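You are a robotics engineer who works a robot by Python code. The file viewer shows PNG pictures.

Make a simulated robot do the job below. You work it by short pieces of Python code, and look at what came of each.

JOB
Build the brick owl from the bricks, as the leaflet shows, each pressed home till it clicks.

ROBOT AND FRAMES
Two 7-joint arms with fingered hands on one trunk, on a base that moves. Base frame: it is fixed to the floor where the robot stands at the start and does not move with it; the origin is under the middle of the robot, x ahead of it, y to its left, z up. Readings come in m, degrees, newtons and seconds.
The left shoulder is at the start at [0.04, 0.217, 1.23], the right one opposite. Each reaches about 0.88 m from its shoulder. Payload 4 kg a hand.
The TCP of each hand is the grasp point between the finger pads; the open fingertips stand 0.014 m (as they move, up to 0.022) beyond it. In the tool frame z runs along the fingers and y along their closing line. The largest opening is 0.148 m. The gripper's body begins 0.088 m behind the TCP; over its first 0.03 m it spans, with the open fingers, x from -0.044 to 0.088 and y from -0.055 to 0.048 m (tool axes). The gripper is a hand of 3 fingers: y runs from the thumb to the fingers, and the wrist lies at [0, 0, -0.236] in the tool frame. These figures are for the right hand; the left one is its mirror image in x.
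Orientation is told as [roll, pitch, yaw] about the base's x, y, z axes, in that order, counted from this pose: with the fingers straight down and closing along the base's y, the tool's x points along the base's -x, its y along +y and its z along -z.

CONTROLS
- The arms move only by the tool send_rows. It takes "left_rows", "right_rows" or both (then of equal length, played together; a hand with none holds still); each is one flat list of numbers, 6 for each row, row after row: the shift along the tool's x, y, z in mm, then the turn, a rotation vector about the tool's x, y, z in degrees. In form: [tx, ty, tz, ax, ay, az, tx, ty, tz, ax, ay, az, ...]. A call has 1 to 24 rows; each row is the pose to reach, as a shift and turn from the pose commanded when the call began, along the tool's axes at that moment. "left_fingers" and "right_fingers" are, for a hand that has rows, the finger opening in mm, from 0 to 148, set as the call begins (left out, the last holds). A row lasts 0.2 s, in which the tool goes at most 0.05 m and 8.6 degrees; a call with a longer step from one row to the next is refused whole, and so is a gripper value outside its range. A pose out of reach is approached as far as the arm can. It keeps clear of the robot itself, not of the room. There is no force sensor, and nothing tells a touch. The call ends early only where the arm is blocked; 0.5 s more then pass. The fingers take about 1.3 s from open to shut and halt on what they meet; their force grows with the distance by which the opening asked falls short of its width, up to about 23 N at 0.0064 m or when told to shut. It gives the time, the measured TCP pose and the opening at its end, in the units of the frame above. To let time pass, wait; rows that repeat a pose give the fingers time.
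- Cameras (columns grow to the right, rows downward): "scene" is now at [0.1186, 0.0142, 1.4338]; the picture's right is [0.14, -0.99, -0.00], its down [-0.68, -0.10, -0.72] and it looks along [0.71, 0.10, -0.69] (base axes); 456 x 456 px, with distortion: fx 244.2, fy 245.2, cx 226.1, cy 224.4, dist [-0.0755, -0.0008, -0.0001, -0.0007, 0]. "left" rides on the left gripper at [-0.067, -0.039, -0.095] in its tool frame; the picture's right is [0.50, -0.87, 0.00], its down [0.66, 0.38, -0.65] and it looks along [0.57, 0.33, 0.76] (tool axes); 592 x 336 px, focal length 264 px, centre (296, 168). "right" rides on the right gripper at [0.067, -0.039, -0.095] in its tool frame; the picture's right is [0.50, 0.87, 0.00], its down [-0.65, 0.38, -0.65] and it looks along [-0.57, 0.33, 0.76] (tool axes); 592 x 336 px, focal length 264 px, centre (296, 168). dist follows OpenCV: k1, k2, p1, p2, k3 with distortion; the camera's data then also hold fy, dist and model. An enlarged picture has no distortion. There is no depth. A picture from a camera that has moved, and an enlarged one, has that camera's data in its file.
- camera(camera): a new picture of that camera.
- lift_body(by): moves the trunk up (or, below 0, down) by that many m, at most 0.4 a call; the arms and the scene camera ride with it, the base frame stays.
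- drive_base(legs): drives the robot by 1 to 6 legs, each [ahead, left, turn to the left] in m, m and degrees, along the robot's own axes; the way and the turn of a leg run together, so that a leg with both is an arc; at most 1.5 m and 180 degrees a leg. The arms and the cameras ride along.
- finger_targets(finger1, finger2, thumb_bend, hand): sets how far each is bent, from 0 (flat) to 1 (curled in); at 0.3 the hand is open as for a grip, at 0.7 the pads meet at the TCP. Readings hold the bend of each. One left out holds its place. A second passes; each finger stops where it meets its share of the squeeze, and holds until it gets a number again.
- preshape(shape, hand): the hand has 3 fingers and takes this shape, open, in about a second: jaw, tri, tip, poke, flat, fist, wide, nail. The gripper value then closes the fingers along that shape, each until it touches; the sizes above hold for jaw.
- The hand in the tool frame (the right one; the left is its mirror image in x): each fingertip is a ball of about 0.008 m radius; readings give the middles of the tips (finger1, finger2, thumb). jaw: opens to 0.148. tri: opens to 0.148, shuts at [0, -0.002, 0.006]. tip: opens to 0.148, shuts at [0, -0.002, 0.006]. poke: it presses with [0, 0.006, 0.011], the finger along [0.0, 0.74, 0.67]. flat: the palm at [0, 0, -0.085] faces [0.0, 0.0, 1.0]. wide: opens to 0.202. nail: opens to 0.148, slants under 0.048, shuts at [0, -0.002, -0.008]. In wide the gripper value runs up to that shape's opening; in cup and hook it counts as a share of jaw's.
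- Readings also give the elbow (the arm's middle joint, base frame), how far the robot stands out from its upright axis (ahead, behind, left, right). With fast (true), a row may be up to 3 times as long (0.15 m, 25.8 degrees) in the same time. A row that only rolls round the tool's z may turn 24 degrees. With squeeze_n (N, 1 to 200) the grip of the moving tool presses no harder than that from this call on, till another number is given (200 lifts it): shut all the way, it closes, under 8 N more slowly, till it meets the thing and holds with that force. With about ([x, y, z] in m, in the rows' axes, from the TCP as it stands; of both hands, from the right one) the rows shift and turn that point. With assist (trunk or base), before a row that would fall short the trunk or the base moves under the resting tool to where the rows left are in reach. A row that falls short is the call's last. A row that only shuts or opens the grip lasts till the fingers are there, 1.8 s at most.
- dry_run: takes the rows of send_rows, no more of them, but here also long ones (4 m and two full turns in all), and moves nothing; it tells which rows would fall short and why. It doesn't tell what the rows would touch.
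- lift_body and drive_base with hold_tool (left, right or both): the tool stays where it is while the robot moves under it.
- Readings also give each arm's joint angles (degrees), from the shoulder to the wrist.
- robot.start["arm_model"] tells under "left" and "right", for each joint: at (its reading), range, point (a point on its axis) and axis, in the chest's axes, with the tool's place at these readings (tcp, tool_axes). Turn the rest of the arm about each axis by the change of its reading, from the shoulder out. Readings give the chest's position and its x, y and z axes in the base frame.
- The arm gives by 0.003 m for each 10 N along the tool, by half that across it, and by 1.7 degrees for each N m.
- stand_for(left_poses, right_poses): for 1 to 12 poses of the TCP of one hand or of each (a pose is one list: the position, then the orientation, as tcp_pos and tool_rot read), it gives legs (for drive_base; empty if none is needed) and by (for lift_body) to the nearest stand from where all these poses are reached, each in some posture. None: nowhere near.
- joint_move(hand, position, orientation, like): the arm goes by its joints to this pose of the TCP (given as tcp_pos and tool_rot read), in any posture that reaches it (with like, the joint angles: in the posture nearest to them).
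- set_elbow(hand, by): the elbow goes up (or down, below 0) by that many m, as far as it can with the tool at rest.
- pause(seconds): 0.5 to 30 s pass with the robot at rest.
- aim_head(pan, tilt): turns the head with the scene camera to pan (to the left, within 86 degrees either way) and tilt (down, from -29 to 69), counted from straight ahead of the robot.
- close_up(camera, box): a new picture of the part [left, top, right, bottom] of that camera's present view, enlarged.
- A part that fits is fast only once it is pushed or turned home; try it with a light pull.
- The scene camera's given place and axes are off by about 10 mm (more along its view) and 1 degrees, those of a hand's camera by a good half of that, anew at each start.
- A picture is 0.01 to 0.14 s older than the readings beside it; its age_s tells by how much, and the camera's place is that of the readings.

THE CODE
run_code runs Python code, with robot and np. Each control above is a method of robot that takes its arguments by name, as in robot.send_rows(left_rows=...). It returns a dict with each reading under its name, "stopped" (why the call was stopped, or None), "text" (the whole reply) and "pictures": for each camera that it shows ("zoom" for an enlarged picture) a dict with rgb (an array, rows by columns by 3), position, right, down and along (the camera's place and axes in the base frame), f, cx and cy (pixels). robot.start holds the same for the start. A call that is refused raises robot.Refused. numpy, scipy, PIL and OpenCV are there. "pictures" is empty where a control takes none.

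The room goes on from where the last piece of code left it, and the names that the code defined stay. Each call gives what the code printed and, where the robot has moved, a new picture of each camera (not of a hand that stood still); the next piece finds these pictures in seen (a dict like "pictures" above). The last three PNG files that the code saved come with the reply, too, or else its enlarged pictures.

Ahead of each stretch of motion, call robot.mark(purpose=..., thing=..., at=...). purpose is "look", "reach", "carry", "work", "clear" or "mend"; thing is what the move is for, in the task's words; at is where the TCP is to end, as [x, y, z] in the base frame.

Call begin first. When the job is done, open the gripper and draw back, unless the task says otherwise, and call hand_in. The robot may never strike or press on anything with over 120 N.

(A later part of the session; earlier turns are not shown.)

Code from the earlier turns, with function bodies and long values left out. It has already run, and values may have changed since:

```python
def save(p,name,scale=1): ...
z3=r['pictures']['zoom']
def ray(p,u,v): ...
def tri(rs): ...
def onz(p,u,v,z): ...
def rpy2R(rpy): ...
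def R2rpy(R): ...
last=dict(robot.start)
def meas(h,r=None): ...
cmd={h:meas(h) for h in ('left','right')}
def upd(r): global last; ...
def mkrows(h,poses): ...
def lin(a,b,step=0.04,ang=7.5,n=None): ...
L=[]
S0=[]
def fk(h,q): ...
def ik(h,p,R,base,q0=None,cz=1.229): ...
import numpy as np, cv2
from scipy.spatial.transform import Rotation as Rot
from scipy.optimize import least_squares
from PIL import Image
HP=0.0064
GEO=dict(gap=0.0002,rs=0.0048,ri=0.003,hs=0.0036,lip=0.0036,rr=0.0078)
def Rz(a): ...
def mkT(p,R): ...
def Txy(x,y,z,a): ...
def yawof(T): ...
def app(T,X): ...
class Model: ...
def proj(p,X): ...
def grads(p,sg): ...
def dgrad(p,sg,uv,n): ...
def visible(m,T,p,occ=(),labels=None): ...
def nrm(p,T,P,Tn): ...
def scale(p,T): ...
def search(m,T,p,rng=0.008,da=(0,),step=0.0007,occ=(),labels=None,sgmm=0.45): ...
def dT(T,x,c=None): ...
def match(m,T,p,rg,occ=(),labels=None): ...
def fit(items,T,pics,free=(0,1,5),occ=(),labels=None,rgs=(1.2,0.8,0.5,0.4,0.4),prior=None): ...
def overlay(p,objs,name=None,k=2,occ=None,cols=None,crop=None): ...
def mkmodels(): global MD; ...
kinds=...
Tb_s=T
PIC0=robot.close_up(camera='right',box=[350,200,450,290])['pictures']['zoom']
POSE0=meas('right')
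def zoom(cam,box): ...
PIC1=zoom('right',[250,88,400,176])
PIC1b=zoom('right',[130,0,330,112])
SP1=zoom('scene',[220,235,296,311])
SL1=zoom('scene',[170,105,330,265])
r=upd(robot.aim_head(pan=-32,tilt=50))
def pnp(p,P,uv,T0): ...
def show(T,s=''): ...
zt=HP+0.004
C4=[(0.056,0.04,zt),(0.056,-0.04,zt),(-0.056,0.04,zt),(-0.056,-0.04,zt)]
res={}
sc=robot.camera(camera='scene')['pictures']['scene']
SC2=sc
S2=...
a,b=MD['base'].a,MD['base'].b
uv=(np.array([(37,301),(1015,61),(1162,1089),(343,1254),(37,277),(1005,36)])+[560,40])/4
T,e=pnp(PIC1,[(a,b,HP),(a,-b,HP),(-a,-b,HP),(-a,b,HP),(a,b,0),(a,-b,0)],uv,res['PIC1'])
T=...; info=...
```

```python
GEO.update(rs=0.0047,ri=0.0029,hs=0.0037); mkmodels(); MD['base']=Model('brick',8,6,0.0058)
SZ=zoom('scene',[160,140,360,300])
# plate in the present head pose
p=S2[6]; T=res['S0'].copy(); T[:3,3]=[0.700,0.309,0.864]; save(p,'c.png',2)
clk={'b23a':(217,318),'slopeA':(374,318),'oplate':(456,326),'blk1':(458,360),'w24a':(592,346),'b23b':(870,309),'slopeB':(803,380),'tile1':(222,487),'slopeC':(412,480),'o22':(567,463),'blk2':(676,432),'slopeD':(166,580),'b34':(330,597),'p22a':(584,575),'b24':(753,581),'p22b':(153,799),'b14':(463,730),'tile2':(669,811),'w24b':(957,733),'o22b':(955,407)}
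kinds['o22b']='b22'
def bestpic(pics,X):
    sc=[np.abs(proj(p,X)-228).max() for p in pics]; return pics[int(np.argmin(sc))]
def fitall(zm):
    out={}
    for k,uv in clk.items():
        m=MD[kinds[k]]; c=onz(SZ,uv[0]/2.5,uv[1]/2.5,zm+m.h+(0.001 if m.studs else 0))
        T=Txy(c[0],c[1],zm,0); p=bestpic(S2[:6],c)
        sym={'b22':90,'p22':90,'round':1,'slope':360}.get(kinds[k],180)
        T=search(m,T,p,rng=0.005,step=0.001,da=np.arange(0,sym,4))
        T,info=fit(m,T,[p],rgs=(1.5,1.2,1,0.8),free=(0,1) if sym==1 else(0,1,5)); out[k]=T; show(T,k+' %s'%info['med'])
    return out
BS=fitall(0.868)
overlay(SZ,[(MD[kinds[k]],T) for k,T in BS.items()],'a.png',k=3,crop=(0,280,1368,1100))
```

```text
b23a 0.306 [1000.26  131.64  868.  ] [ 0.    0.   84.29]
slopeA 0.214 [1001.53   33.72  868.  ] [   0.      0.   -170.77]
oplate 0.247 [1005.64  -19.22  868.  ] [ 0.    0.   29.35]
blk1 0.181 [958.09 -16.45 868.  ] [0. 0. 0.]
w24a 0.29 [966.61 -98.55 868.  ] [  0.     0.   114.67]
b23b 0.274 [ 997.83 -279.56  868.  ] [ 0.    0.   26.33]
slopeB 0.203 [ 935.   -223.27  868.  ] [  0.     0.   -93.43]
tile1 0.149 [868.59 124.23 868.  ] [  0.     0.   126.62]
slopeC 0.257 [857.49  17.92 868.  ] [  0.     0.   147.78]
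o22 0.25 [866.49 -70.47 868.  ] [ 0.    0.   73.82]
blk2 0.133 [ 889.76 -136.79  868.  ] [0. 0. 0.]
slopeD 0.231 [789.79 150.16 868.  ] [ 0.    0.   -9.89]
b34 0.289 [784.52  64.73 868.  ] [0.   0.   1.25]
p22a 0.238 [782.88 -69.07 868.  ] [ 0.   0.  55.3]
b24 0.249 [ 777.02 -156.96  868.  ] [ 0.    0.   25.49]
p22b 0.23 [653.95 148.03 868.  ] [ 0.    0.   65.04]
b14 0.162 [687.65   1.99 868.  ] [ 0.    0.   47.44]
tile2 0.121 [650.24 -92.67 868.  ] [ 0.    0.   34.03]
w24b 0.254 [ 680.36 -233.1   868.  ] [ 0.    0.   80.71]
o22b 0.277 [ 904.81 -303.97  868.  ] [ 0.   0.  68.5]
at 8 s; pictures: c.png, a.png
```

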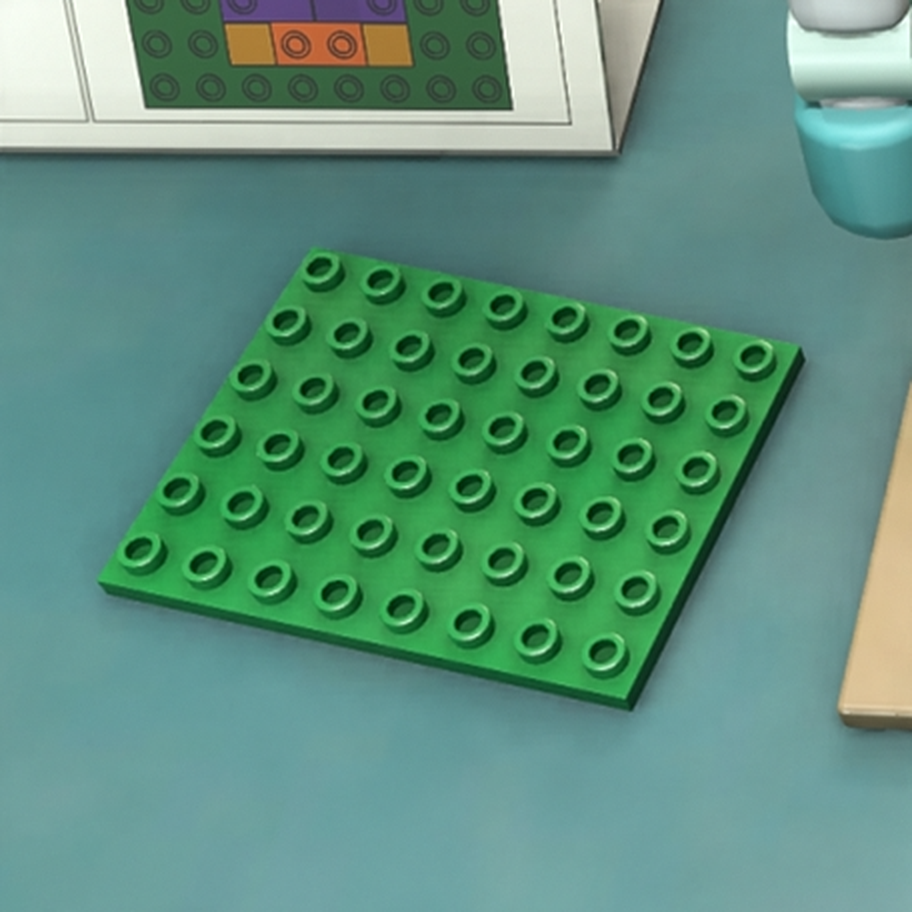

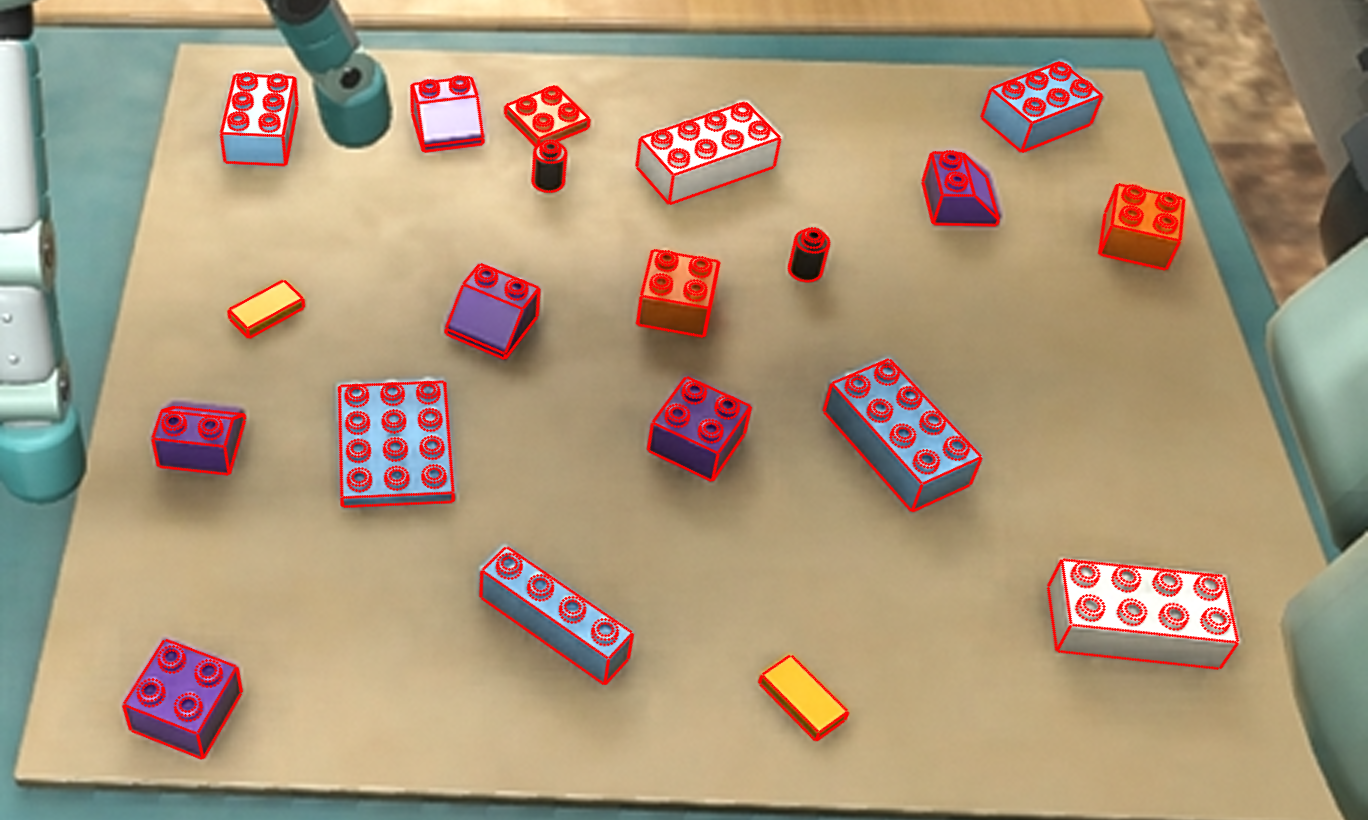

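```python
def tipsW(r=None):
    r=r or last; p,R=meas('right',r); return np.array(r['right_fingertips'])@R.T+p
def drawtips(p,name,k=2,extra=()):
    im=cv2.resize(np.asarray(p['rgb']).astype(np.uint8),None,fx=k,fy=k,interpolation=cv2.INTER_CUBIC)
    for c in tipsW():
        u,v=proj(p,c)*k; d=(c-p['position'])@p['along']
        cv2.circle(im,(int(u),int(v)),int(0.008*p['f']/d*k),(255,0,0),1,cv2.LINE_AA)
    Image.fromarray(im).save(name)
H1=zoom('scene',[115,125,235,245]); drawtips(H1,'a.png',2.5)
H2=zoom('right',[20,30,220,200]); drawtips(H2,'b.png',2)
H3=robot.camera(camera='right')['pictures']['right']; drawtips(H3,'c.png',2)
```

```text
at 8 s; pictures: a.png, b.png, c.png
```

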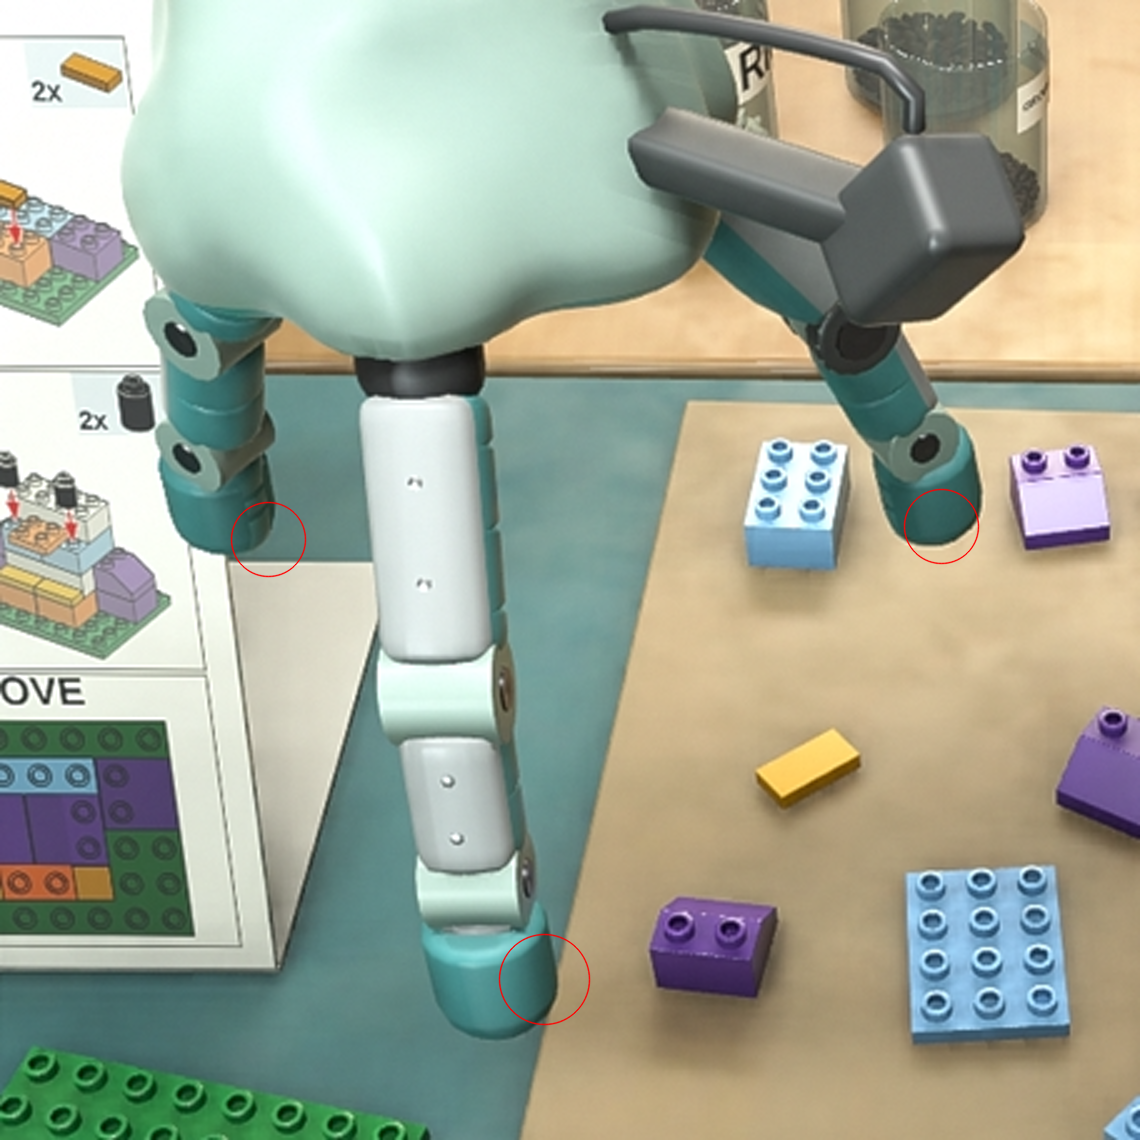

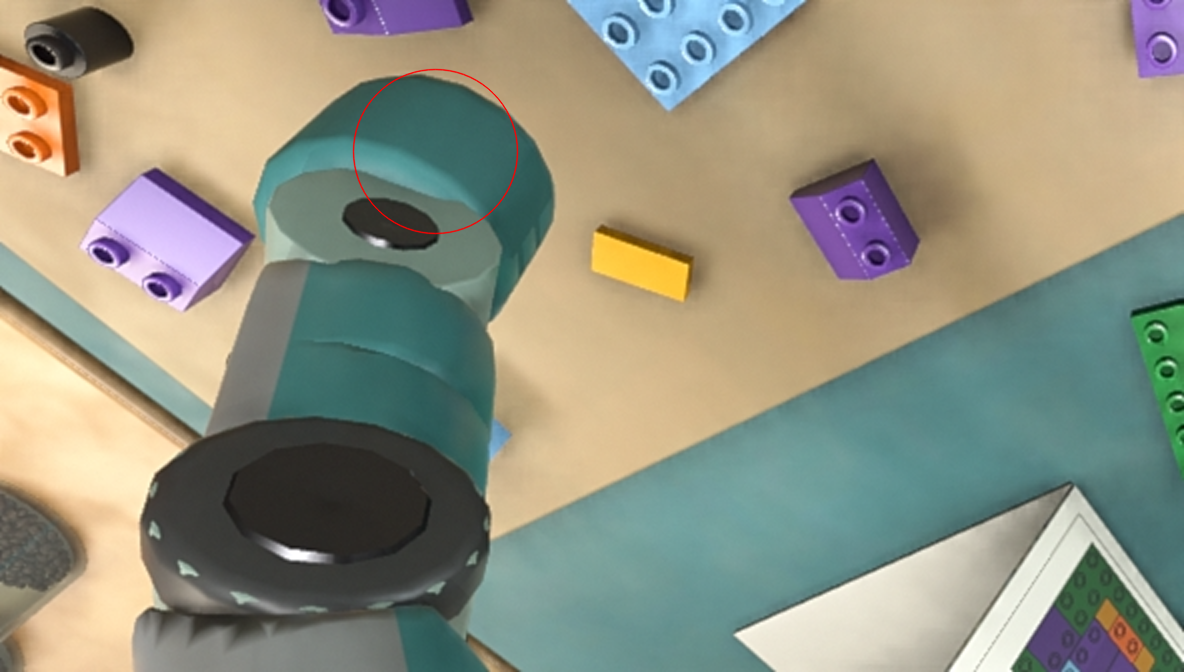

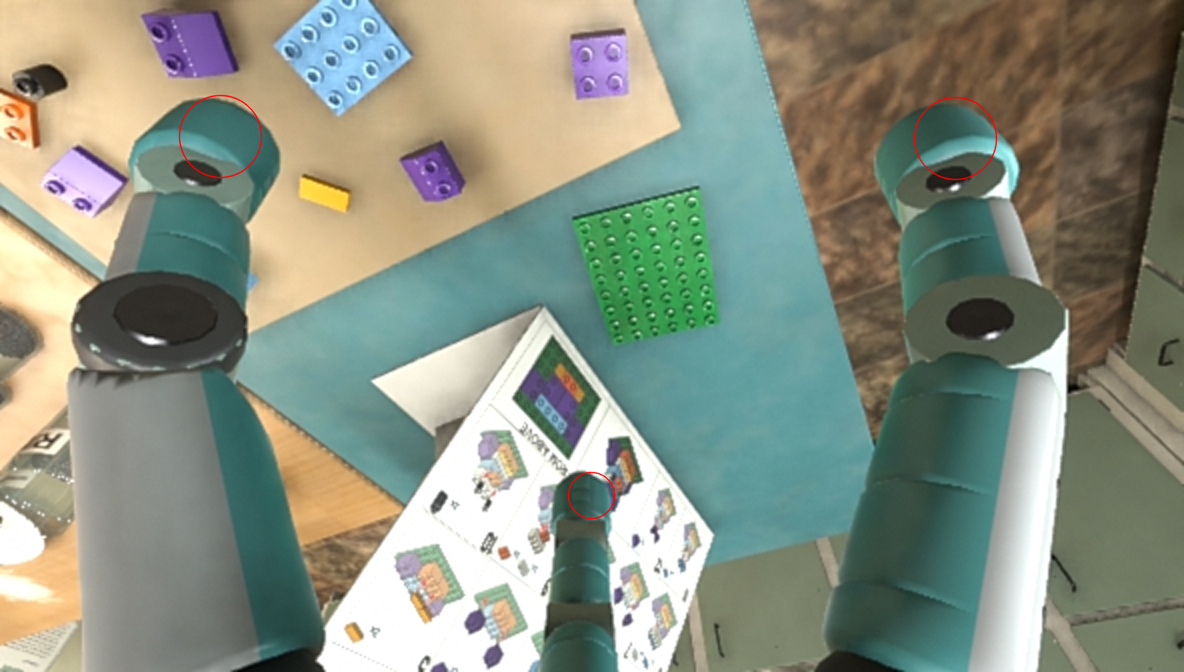

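```python
PIC1c=zoom('right',[0,0,150,120])
out={}
for k,p in [('b34',PIC1b),('p22b',PIC1b),('slopeD',PIC1b),('tile1',PIC1b),('slopeC',PIC1c),('slopeA',PIC1c)]:
    m=MD[kinds[k]];T=BS[k].copy();T[2,3]=0.859
    T=search(m,T,p,rng=0.016,step=0.001,da=(-2,0,2))
    T,info=fit(m,T,[p],rgs=(1.5,1.2,1,0.8)); print(k,((T-BS[k])[:3,3]*1000).round(1),round(yawof(T)-yawof(BS[k]),1),info); out[k]=T
    T2,info=fit(m,T,[p],free=(0,1,2,5),rgs=(1,0.8,0.8,.6)); show(T2,'  free z')
overlay(PIC1b,[(MD[kinds[k]],T) for k,T in out.items()],'a.png',k=2)
# leaflet corners: start zoom L[0] (2x) and second stand
save(SL1,'b.png',2)
```

```text
b34 [ 7.5  1.4 -9. ] 0.7 {'n': 795, 'N': 814, 'med': 0.318, 'inl': 0.26, 'sd': array([0.03, 0.02, 0.06])}
  free z [788.74  66.2  865.81] [0.   0.   2.13]
p22b [ 8.2  0.5 -9. ] -0.0 {'n': 402, 'N': 402, 'med': 0.162, 'inl': 0.48, 'sd': array([0.03, 0.03, 0.13])}
  free z [661.83 148.02 861.97] [ 0.    0.   65.15]
slopeD [ 6.8  0.8 -9. ] 0.7 {'n': 323, 'N': 372, 'med': 0.22, 'inl': 0.32, 'sd': array([0.04, 0.03, 0.16])}
  free z [795.19 150.2  862.41] [ 0.    0.   -9.13]
tile1 [ 6.2  0.6 -9. ] 0.3 {'n': 155, 'N': 156, 'med': 0.171, 'inl': 0.48, 'sd': array([0.05, 0.05, 0.27])}
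  free z [872.85 124.5  861.72] [  0.     0.   127.03]
slopeC [ 4.8  1.9 -9. ] -0.1 {'n': 325, 'N': 356, 'med': 0.174, 'inl': 0.4, 'sd': array([0.03, 0.03, 0.14])}
  free z [859.87  20.38 862.42] [  0.     0.   147.61]
slopeA [ 3.7  1.9 -9. ] 0.3 {'n': 309, 'N': 345, 'med': 0.192, 'inl': 0.36, 'sd': array([0.05, 0.02, 0.14])}
  free z [1000.22   36.05  863.88] [   0.      0.   -170.76]
at 8 s; pictures: a.png, b.png
```

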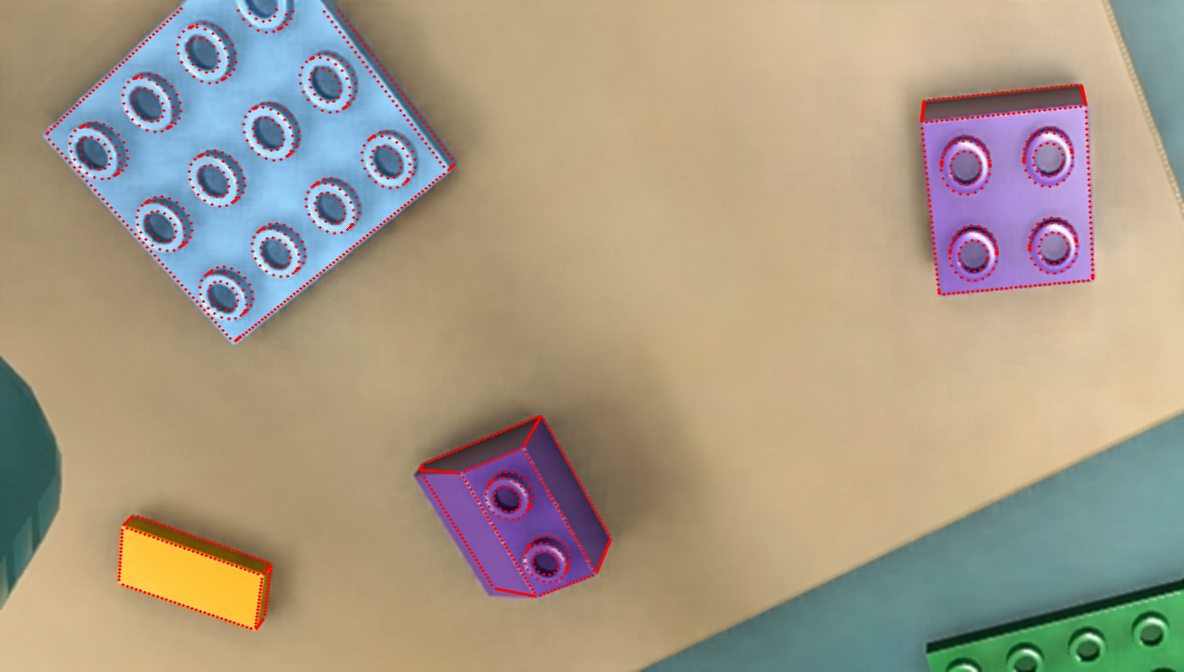

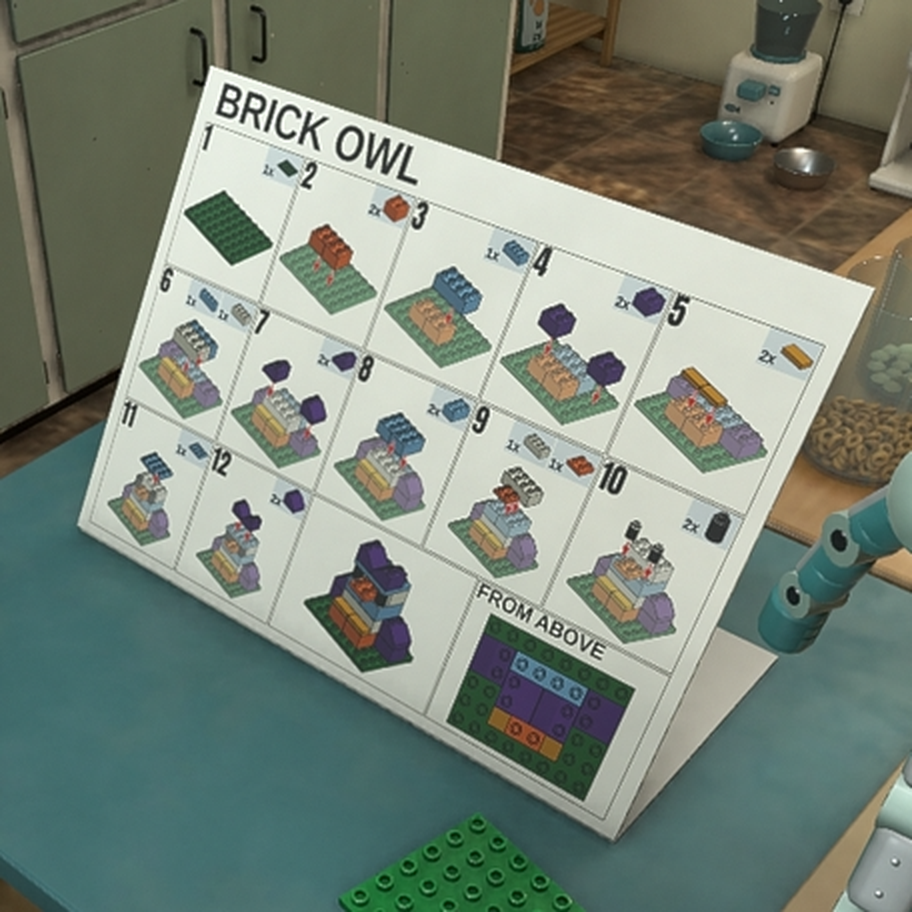

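```python
for n,a,b in [('TL',(52,89),(210,66)),('TR',(862,150),(872,287)),('BR',(836,780),(614,841)),('BL',(90,692),(78,526))]:
    print(n,tri([ray(L[0],a[0]/2,a[1]/2),ray(SL1,b[0]/2,b[1]/2)]))
ZM=0.862
B={}
for k,T in BS.items():
    T=T.copy(); T[0,3]+=0.008-0.027*(T[0,3]-0.654); T[1,3]+=0.001; T[2,3]=ZM; B[k]=T
EC=np.array([np.cos(np.radians(30)),-0.5,0]); EP=np.array([0.5,np.cos(np.radians(30)),0])
def Rphi(phi): return rpy2R([0,0,phi+150])
def go(poses,fingers=None,**kw):
    for i in range(0,len(poses),24):
        ch=poses[i:i+24]
        a=dict(right_rows=mkrows('right',ch),**kw)
        if fingers is not None and i==0: a['right_fingers']=float(fingers)
        r=upd(robot.send_rows(**a)); cmd['right']=ch[-1]
        if r['stopped'] or 'short' in r['text']: print('!!',r['text']); return r
    return r
def st():
    p,R=meas('right');e=(p-cmd['right'][0])*1000
    print('tcp',(p*1000).round(1),'err',e.round(1),'roterr',Rot.from_matrix(R@cmd['right'][1].T).as_rotvec(degrees=True).round(2),'rot',last['right_tool_rot'],'w',last['right_gripper_width'],'bend',last['right_bend'])
    t=np.array(last['right_fingertips'])*1000;print(' tips r',np.hypot(t[:,0],t[:,1]).round(1),'z',t[:,2].round(1),'q',last['right_joint angles'],'t',last['clock'])
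cmd['right']=meas('right')
phi=yawof(B['o22'])-180
c=B['o22'][:3,3]; R=Rphi(phi); tgt=c-R@EC*0.015+[0,0,0.085]
robot.mark(purpose='reach',thing='orange 2x2 brick',at=[float(x) for x in tgt-[0,0,0.06]])
r=go(lin(cmd['right'],(tgt,R)),fingers=62); st(); print(r['text'])
```

```text
TL (array([0.917 , 0.6742, 1.1506]), [np.float64(0.0016864763290844582), np.float64(0.0016864763290842012)])
TR (array([0.8909, 0.2656, 1.1525]), [np.float64(0.00048477474828948803), np.float64(0.00048477474828930486)])
BR (array([0.7582, 0.2742, 0.8968]), [np.float64(0.0005524661951946447), np.float64(0.0005524661951947094)])
BL (array([0.7816, 0.69  , 0.89  ]), [np.float64(0.0013109005061453989), np.float64(0.0013109005061454873)])
tcp [870.7 -54.2 949.2] err [-2.2  0.9  2.2] roterr [-0.14  0.29 -0.12] rot [0.1, 0.3, 43.7] w 0.0624 bend [0.53, 0.53, 0.53]
 tips r [37.6 38.5 39.2] z [6.3 6.3 5.3] q [83.3, 59.6, -87.8, 87.0, -126.1, 104.5, 70.9] t 10.9
clock: 10.9
left_tcp_pos: [0.3175, 0.5997, 1.0952]
left_tool_rot: [0.0, 0.1, 29.9]
left_gripper_width: 0.1478
left_shape: jaw
left_bend: [0.3, 0.3, 0.3]
left_fingertips: [[-0.0709, 0.041, 0.006], [0.0713, 0.0407, 0.0063], [-0.0001, -0.082, 0.0057]]
left_joint angles: [104.3, 80.3, -85.5, 117.4, -128.2, 133.1, -100.4]
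left_elbow: [0.045, 0.61, 1.2541]
right_tcp_pos: [0.8707, -0.0542, 0.9492]
right_tool_rot: [0.1, 0.3, 43.7]
right_gripper_width: 0.0624
right_shape: jaw
right_bend: [0.53, 0.53, 0.53]
right_fingertips: [[0.0325, 0.019, 0.0063], [-0.0332, 0.0195, 0.0063], [0.0, -0.0392, 0.0053]]
right_joint angles: [83.3, 59.6, -87.8, 87.0, -126.1, 104.5, 70.9]
right_elbow: [0.6943, -0.2719, 1.2048]
right joints allow a turn about the tool's z of: [120.0, -250.0]
trunk travel left (down, up): [-0.4, 0.106]
robot x, y, heading: [0.2184, 0.0494, 29.9]
stands out: [0.572, 0.276, 0.64, 0.582]
chest position: [0.2238, 0.0517, 1.2285]
chest axes: [[0.8671, 0.4982, -0.0036], [-0.4982, 0.8671, -0.0002], [0.003, 0.002, 1.0]]
head pan, tilt: [-31.9, 50.0]
at 11 s; pictures: scene, right
```

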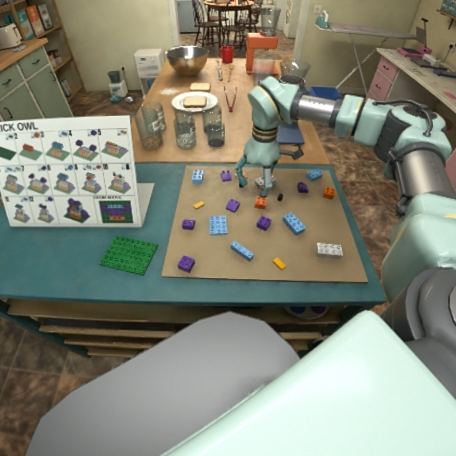

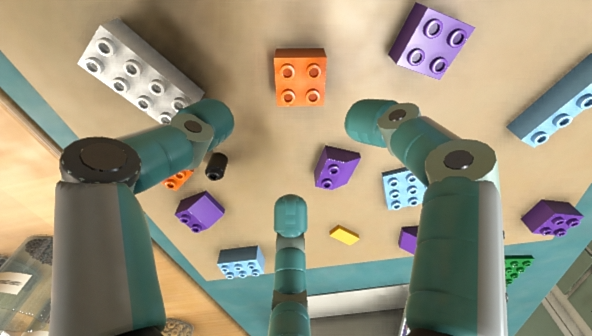

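```python
V1=[zoom('right',b) for b in [[240,35,360,120],[70,0,230,140],[370,0,500,90],[170,140,440,290],[490,40,592,240]]]
H2=zoom('right',[160,70,440,250]); drawtips(H2,'b.png',2)
u,v=proj(SC2,meas('right')[0]); H1=zoom('scene',[u-38,v-50,u+38,v+26]); drawtips(H1,'c.png',2)
out={}
for k,p in [('o22',V1[0]),('w24a',V1[1]),('p22a',V1[2]),('slopeC',V1[3]),('b23a',V1[3]),('tile1',V1[3])]:
    m=MD[kinds[k]];T=B[k].copy()
    T=search(m,T,p,rng=0.008,step=0.0007,da=(-2,0,2))
    T,info=fit(m,T,[p],rgs=(1.5,1.2,1,0.8)); print(k,((T-B[k])[:3,3]*1000).round(1),round(yawof(T)-yawof(B[k]),1),info)
    T2,info=fit(m,T,[p],free=(0,1,2,5),rgs=(1,0.8,0.8,.6,.5)); show(T2,'  free z'); out[k]=T2; print('  ',info)
overlay(V1[0],[(MD['b22'],out['o22'])],'a.png',k=3,crop=(400,0,1400,1000))
```

```text
o22 [-2.1  5.9  0. ] 0.4 {'n': 396, 'N': 399, 'med': 0.099, 'inl': 0.67, 'sd': array([0.03, 0.03, 0.12])}
  free z [866.56 -63.94 863.01] [ 0.    0.   74.28]
   {'n': 398, 'N': 399, 'med': 0.077, 'inl': 0.75, 'sd': array([0.04, 0.09, 0.24, 0.13])}
w24a [-0.6  6.   0. ] 0.3 {'n': 648, 'N': 700, 'med': 0.177, 'inl': 0.39, 'sd': array([0.02, 0.02, 0.07])}
  free z [964.2  -91.72 863.88] [  0.    0.  114.9]
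   {'n': 635, 'N': 700, 'med': 0.1, 'inl': 0.61, 'sd': array([0.1 , 0.03, 0.13, 0.07])}
p22a [-2.2  5.5  0. ] 0.4 {'n': 442, 'N': 447, 'med': 0.119, 'inl': 0.61, 'sd': array([0.02, 0.02, 0.09])}
  free z [785.15 -62.55 861.85] [ 0.    0.   55.72]
   {'n': 436, 'N': 447, 'med': 0.107, 'inl': 0.68, 'sd': array([0.09, 0.08, 0.21, 0.1 ])}
slopeC [-2.2  5.2  0. ] 0.6 {'n': 311, 'N': 372, 'med': 0.111, 'inl': 0.53, 'sd': array([0.03, 0.04, 0.14])}
  free z [857.7   23.35 862.96] [  0.     0.   148.37]
   {'n': 307, 'N': 372, 'med': 0.102, 'inl': 0.53, 'sd': array([0.05, 0.3 , 0.34, 0.16])}
b23a [-0.6  6.9  0. ] 0.6 {'n': 502, 'N': 573, 'med': 0.245, 'inl': 0.29, 'sd': array([0.04, 0.05, 0.13])}
  free z [995.26 133.36 866.39] [ 0.    0.   84.89]
   {'n': 559, 'N': 571, 'med': 0.194, 'inl': 0.41, 'sd': array([0.18, 0.32, 0.2 , 0.14])}
tile1 [-2.5  5.1  0. ] -0.2 {'n': 156, 'N': 156, 'med': 0.161, 'inl': 0.48, 'sd': array([0.06, 0.08, 0.32])}
  free z [868.25 129.43 862.73] [  0.     0.   126.32]
   {'n': 156, 'N': 156, 'med': 0.106, 'inl': 0.58, 'sd': array([0.1 , 1.05, 0.75, 0.38])}
at 11 s; pictures: b.png, c.png, a.png
```

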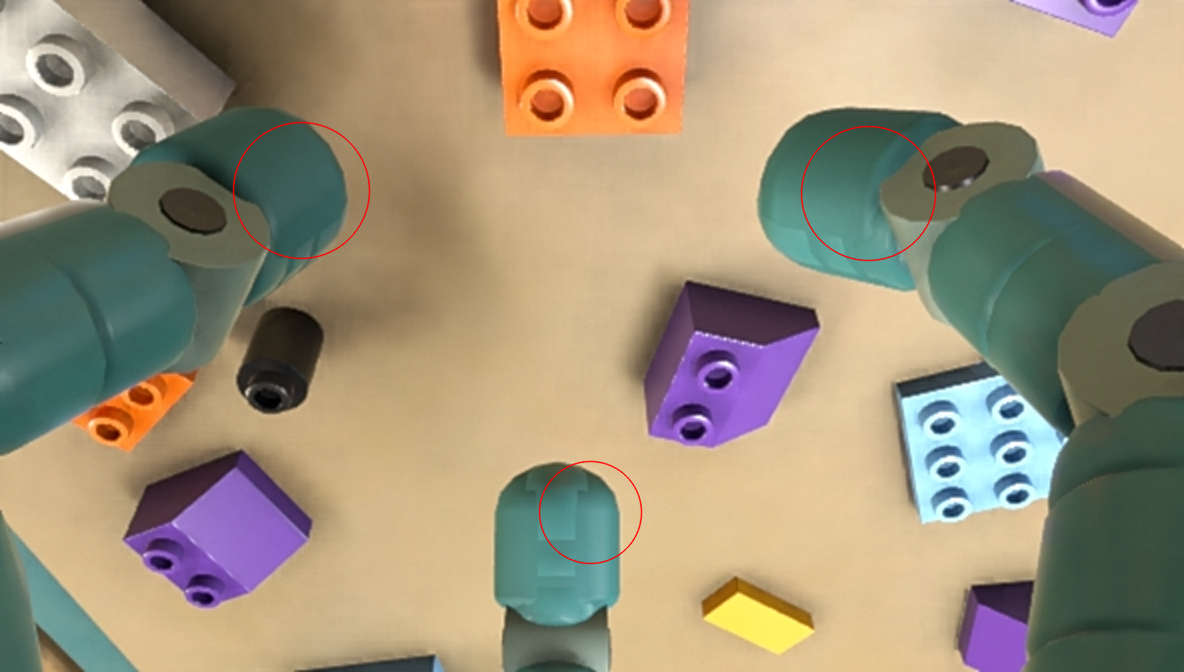

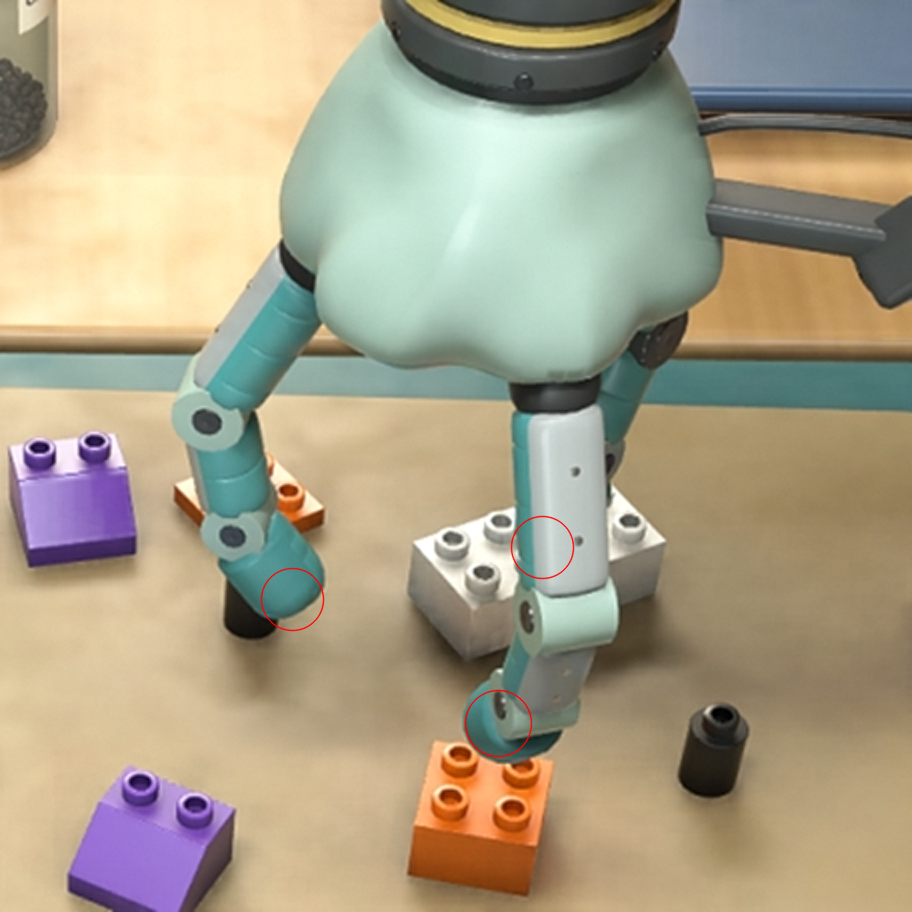

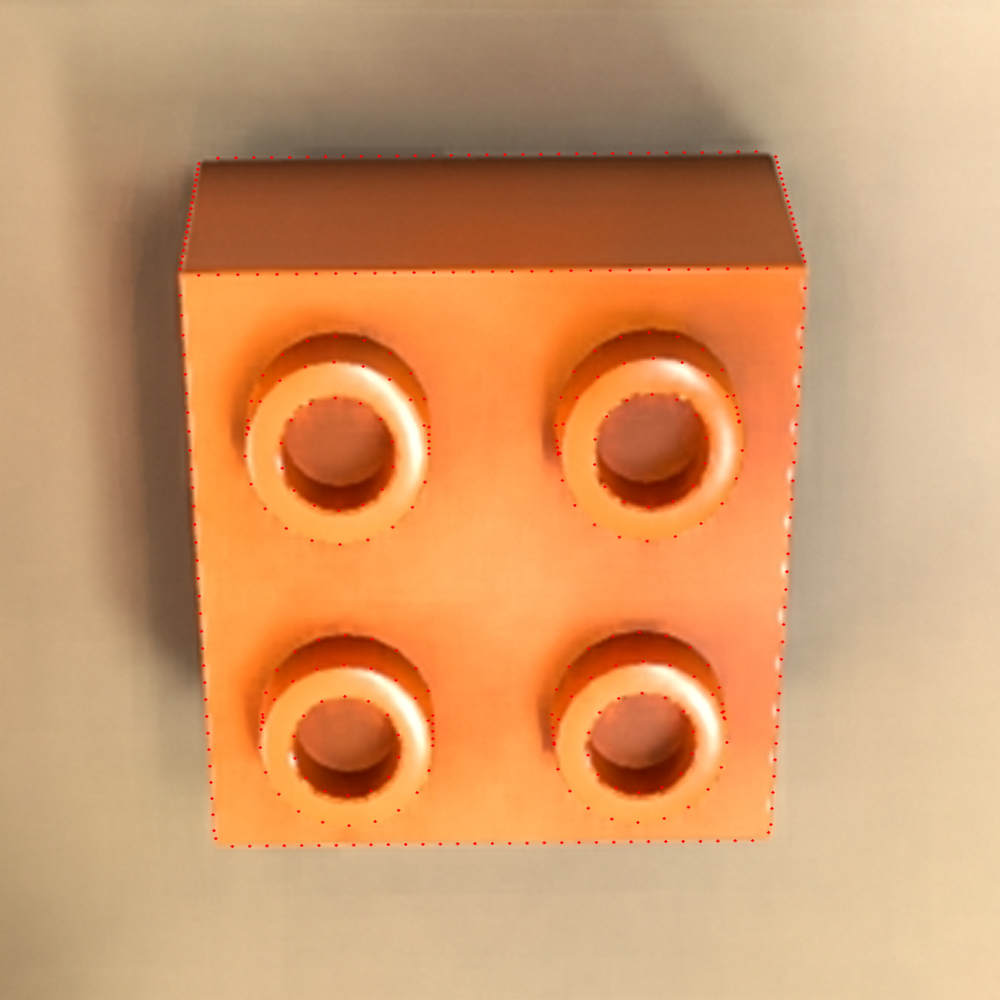

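```python
def camT(p):
    R=np.c_[p['right'],p['down'],p['along']];U,_,Vt=np.linalg.svd(R);return mkT(p['position'],U@Vt)
M0=np.linalg.inv(mkT(*meas('right',robot.start)))@camT(robot.start['pictures']['right']); print(M0)
for p in [seen['right']]+V1+[H2]: show(camT(p)@np.linalg.inv(M0))
show(mkT(*meas('right')),'reading')
r=robot.camera(camera='right'); print(r.keys(), r['text'])
for p in [PIC1,PIC1b,H3]: show(camT(p)@np.linalg.inv(M0))
show(PIC1['tool'],'reading')
r=robot.dry_run(right_rows=[0,0,1,0,0,0]); print(r)
```

```text
[[ 0.5011 -0.6553 -0.5652  0.0661]
 [ 0.8654  0.3783  0.3286 -0.0391]
 [-0.0015 -0.6538  0.7567 -0.0966]
 [ 0.      0.      0.      1.    ]]
 [871.12 -57.11 947.82] [-179.99   -0.22 -136.39]
 [871.12 -57.11 947.82] [-179.99   -0.22 -136.39]
 [871.12 -57.11 947.82] [-179.99   -0.22 -136.39]
 [871.12 -57.11 947.82] [-179.99   -0.22 -136.39]
 [871.12 -57.11 947.82] [-179.99   -0.22 -136.39]
 [871.12 -57.11 947.82] [-179.99   -0.22 -136.39]
 [871.12 -57.11 947.82] [-179.99   -0.22 -136.39]
reading [870.7 -54.2 949.2] [ 179.9   -0.3 -136.3]
dict_keys(['stopped', 'text', 'taken', 'pictures']) taken
 [ 662.89  140.27 1118.3 ] [-179.88   -0.01 -150.19]
 [ 662.89  140.27 1118.3 ] [-179.88   -0.01 -150.19]
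 [ 661.31  140.7  1117.49] [-179.85    0.01 -150.08]
reading [ 663.7  140.9 1118.6] [ 179.9   -0.1 -150.1]
{'stopped': None, 'text': 'every row is in reach\nright fingertips at the last pose, as now bent (base frame): [[0.835, -0.065, 0.941], [0.883, -0.02, 0.941], [0.899, -0.084, 0.941]]', 'every row is in reach': '', 'right fingertips at the last pose, as now bent (base frame)': [[0.835, -0.065, 0.941], [0.883, -0.02, 0.941], [0.899, -0.084, 0.941]], 'pictures': {}}
at 11 s; pictures: scene
```

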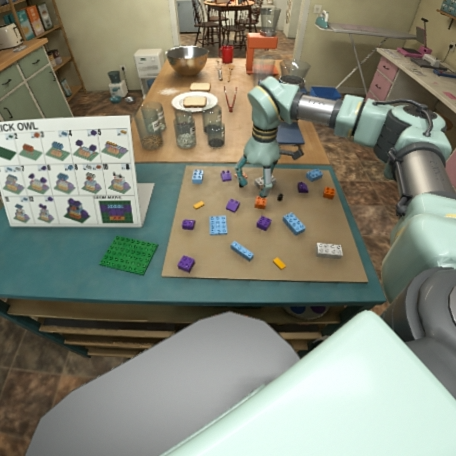

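```python
def withcam(p,Tc):
    q={k:v for k,v in p.items()}; q['position']=Tc[:3,3].copy(); q['right'],q['down'],q['along']=Tc[:3,0].copy(),Tc[:3,1].copy(),Tc[:3,2].copy(); return q
# warp PIC1 into H3's pixel grid and measure the shift
def resample(src,dst):
    H,W=dst['rgb'].shape[:2]; u,v=np.meshgrid(np.arange(W)+0.5,np.arange(H)+0.5)
    x=(u-dst['cx'])/dst['f']*src['f']+src['cx']-0.5; y=(v-dst['cy'])/dst['f']*src['f']+src['cy']-0.5
    return cv2.remap(np.asarray(src['rgb']),x.astype(np.float32),y.astype(np.float32),cv2.INTER_CUBIC)
for p in (PIC1,PIC1b,PIC1c):
    A=cv2.cvtColor(resample(H3,p),cv2.COLOR_RGB2GRAY).astype(np.float32); Bm=cv2.GaussianBlur(cv2.cvtColor(np.asarray(p['rgb']),cv2.COLOR_RGB2GRAY).astype(np.float32),(0,0),2)
    w=np.eye(2,3,dtype=np.float32); cc,w=cv2.findTransformECC(A[10:-10,10:-10],Bm[10:-10,10:-10],w,cv2.MOTION_TRANSLATION)
    print(p['f'],cc,w[:,2]/p['f']*400,'mm at 0.4 m')
print(PIC1c['position'],H3['position'],PIC1['position'])
```

```text
1008.0 0.9369247945789991 [0.5022 0.1903] mm at 0.4 m
781.4 0.9737523214915088 [0.5047 0.0754] mm at 0.4 m
739.2 0.9842551180817272 [ 0.0439 -0.0989] mm at 0.4 m
[0.6234 0.0741 1.2142] [0.6234 0.0741 1.2142] [0.6249 0.0737 1.215 ]
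at 11 s; pictures: none, as the robot has not moved
```

```python
al=np.arctan2(0.654,0.757)
MN=mkT(EC*0.0775+[0,0,-0.0952],np.c_[EP,-np.cos(al)*EC+[0,0,-np.sin(al)],-np.sin(al)*EC+[0,0,np.cos(al)]]); print(MN,np.linalg.det(MN))
def toolof(p): return camT(p)@np.linalg.inv(MN)
VIEWS=[]  # dict(tool, obs=[(key,pic,P,q,n,w)])
def addview(pics,keys,T0s,base=0,tool=None,verbose=True):
    obs=[]
    for k,p in zip(keys,pics):
        m=MD['base'] if k=='base' else MD[kinds[k]]; T=T0s[k].copy()
        if k!='base':
            T=search(m,T,p,rng=0.012,step=0.001,da=(-1.5,0,1.5))
            T,info=fit(m,T,[p],rgs=(1.5,1.2,1))
        T,info=fit(m,T,[p],free=range(6),rgs=(1.2,1,0.8,.6,.6),prior=(10,10,10,1,1,2),labels=[0,1,2,5])
        r=match(m,T,p,0.6,labels=[0,1,2,5]); P,q,n,w=r[:4]
        e=((proj(p,app(T,P))-q)*n).sum(1)*w; ok=np.flatnonzero(abs(e)<0.35); ok=ok[::max(1,len(ok)//100)]
        obs.append((k,{kk:p[kk] for kk in('f','cx','cy')},P[ok],q[ok],n[ok],w[ok]))
        if verbose: show(T,k+' '+str(info['med']))
    VIEWS.append(dict(tool=toolof(pics[0]) if tool is None else tool,obs=obs))
d=dict(B); d['base']=res['PIC0']
addview([PIC0,PIC0,z3,z3,z3,z3,z3],['base','p22b','w24b','b24','b14','p22a','o22'],d)
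d['base']=res['PIC1']
addview([PIC1,PIC1b,PIC1b,PIC1b,PIC1b,PIC1c,PIC1c],['base','b34','p22b','slopeD','tile1','slopeC','slopeA'],d)
addview([V1[0],V1[1],V1[2],V1[3],V1[3],V1[3],V1[3],V1[4]],['o22','w24a','p22a','slopeC','b23a','tile1','slopeA','b14'],d)
def bundle(B,TB,verbose=True):
    keys=sorted({o[0] for v in VIEWS for o in v['obs']}); nv=len(VIEWS)
    def un(x):
        HE=MN@mkT(x[:3]*1e-3,Rot.from_rotvec(np.radians(x[3:6])).as_matrix()); Ts={}
        for i,k in enumerate(keys):
            y=x[8+3*i:11+3*i]; Ts[k]=dT(TB if k=='base' else B[k],[y[0],y[1],x[7] if k=='base' else x[6],0,0,y[2]])
        return HE,Ts,x[8+3*len(keys):].reshape(nv,6)
    def f(x):
        HE,Ts,dv=un(x); o=[x[:3]/3.5,x[3:6]/0.6,(dv/np.array([1,1,1,.13,.13,.13])).ravel()]
        for v,y in zip(VIEWS,dv):
            Tc=dT(v['tool'],y)@HE
            for k,p,P,q,n,w in v['obs']:
                o.append(((proj(withcam(p,Tc),app(Ts[k],P))-q)*n).sum(1)*w/0.6)
        return np.concatenate(o)
    s=least_squares(f,np.zeros(8+3*len(keys)+6*nv)); sd=np.sqrt(np.diag(np.linalg.inv(s.jac.T@s.jac)))
    HE,Ts,dv=un(s.x)
    if verbose: print('he',s.x[:6].round(2),'sd',sd[:6].round(2),'dz',s.x[6:8].round(2),'\n',dv.round(2),np.sqrt(np.mean(s.fun**2)))
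    return HE,Ts
TB=Txy(0.704,0.3064,0.8555,-105.05)
HE,Ts=bundle(B,TB)
for k,T in Ts.items(): show(T,k)
print(HE)
def drawtool(p,name,k=2,HEm=None):
    q=withcam(p,HE if HEm is None else HEm); im=cv2.resize(np.asarray(p['rgb']).astype(np.uint8),None,fx=k,fy=k,interpolation=cv2.INTER_CUBIC)
    for c in np.array(last['right_fingertips']):
        d=c-q['position'];D=np.linalg.norm(d);d/=D;a=np.cross(d,[0,0,1]);a/=np.linalg.norm(a);b=np.cross(d,a)
        t=np.linspace(0,2*np.pi,60)[:,None]; uv=proj(q,c+0.008*(a*np.cos(t)+b*np.sin(t)))*k
        cv2.polylines(im,[np.int32(uv)],True,(255,0,0),1,cv2.LINE_AA)
    Image.fromarray(im).save(name)
drawtool(H2,'a.png')
```

```text
[[ 0.5    -0.6553 -0.5662  0.0671]
 [ 0.866   0.3784  0.3269 -0.0387]
 [ 0.     -0.6537  0.7567 -0.0952]
 [ 0.      0.      0.      1.    ]] 0.9999999999999999
base 0.126 [706.32 297.86 856.23] [   0.54    0.23 -104.97]
p22b 0.118 [668.6  144.18 859.79] [-0.68 -1.   65.32]
w24b 0.143 [ 691.31 -232.59  868.6 ] [-1.4   0.08 81.08]
b24 0.209 [ 788.54 -157.31  867.29] [-0.8  -1.41 25.73]
b14 0.208 [699.14  -1.82 867.82] [-0.93 -1.07 47.96]
p22a 0.267 [801.9  -68.78 860.38] [-1.34 -1.26 56.34]
o22 0.288 [881.59 -70.68 863.63] [-2.58 -1.44 74.87]
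base 0.086 [703.91 306.25 856.46] [   0.59    0.66 -105.06]
b34 0.06 [789.28  66.25 864.63] [ 0.2  -0.87  2.08]
p22b 0.092 [661.9  148.11 862.35] [-0.13 -0.94 65.19]
slopeD 0.112 [795.59 150.27 862.16] [ 0.23 -2.   -9.49]
tile1 0.117 [874.06 124.75 860.23] [ -1.96   0.91 126.61]
slopeC 0.105 [859.99  20.53 861.93] [ -0.44  -1.25 147.95]
slopeA 0.116 [1003.06   35.96  861.38] [  -0.41    1.57 -170.17]
o22 0.041 [866.68 -63.71 862.76] [-0.1  -0.63 74.26]
w24a 0.051 [964.4  -91.58 863.75] [ -0.99  -0.16 115.06]
p22a 0.058 [785.27 -62.44 861.72] [-0.18 -0.78 55.57]
slopeC 0.092 [857.75  23.57 863.02] [ -1.42  -0.4  148.27]
b23a 0.122 [995.84 134.65 865.98] [-0.54 -2.03 84.97]
tile1 0.12 [868.64 133.14 860.16] [ -2.49  -1.55 128.01]
slopeA 0.094 [997.87  39.07 864.22] [  -0.63   -0.68 -170.95]
b14 0.06 [692.71   7.3  862.39] [ 1.1  -0.57 47.67]
he [ 0.5  -4.11 -3.6   0.57  0.59 -0.17] sd [2.04 2.82 2.99 0.09 0.15 0.17] dz [-0.69 -2.37] 
 [[-0.26  0.25  1.53  0.05 -0.02 -0.04]
 [-0.66  0.36 -0.7  -0.06 -0.    0.07]
 [ 0.92 -0.61 -0.83 -0.01  0.01 -0.01]] 0.37616009148821
b14 [688.63  -0.9  861.31] [ 0.    0.   48.15]
b23a [991.09 128.89 861.31] [ 0.   0.  85.2]
b24 [ 777.98 -156.7   861.31] [ 0.    0.   25.95]
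b34 [782.57  61.49 861.31] [0.   0.   2.66]
base [694.23 300.71 853.13] [   0.     0.  -104.5]
o22 [863.4  -70.8  861.31] [ 0.    0.   75.18]
p22a [782.09 -70.26 861.31] [ 0.    0.   56.38]
p22b [653.86 141.88 861.31] [ 0.    0.   65.65]
slopeA [993.51  32.67 861.31] [   0.      0.   -170.41]
slopeC [853.8   15.88 861.31] [  0.     0.   148.53]
slopeD [786.27 145.23 861.31] [ 0.    0.   -8.74]
tile1 [863.12 120.11 861.31] [  0.     0.   127.48]
w24a [961.56 -97.72 861.31] [  0.     0.   115.53]
w24b [ 683.53 -233.14  861.31] [ 0.    0.   81.77]
[[ 0.5077 -0.6594 -0.5544  0.0721]
 [ 0.8615  0.3842  0.332  -0.041 ]
 [-0.0059 -0.6462  0.7632 -0.0952]
 [ 0.      0.      0.      1.    ]]
at 11 s; pictures: a.png
```

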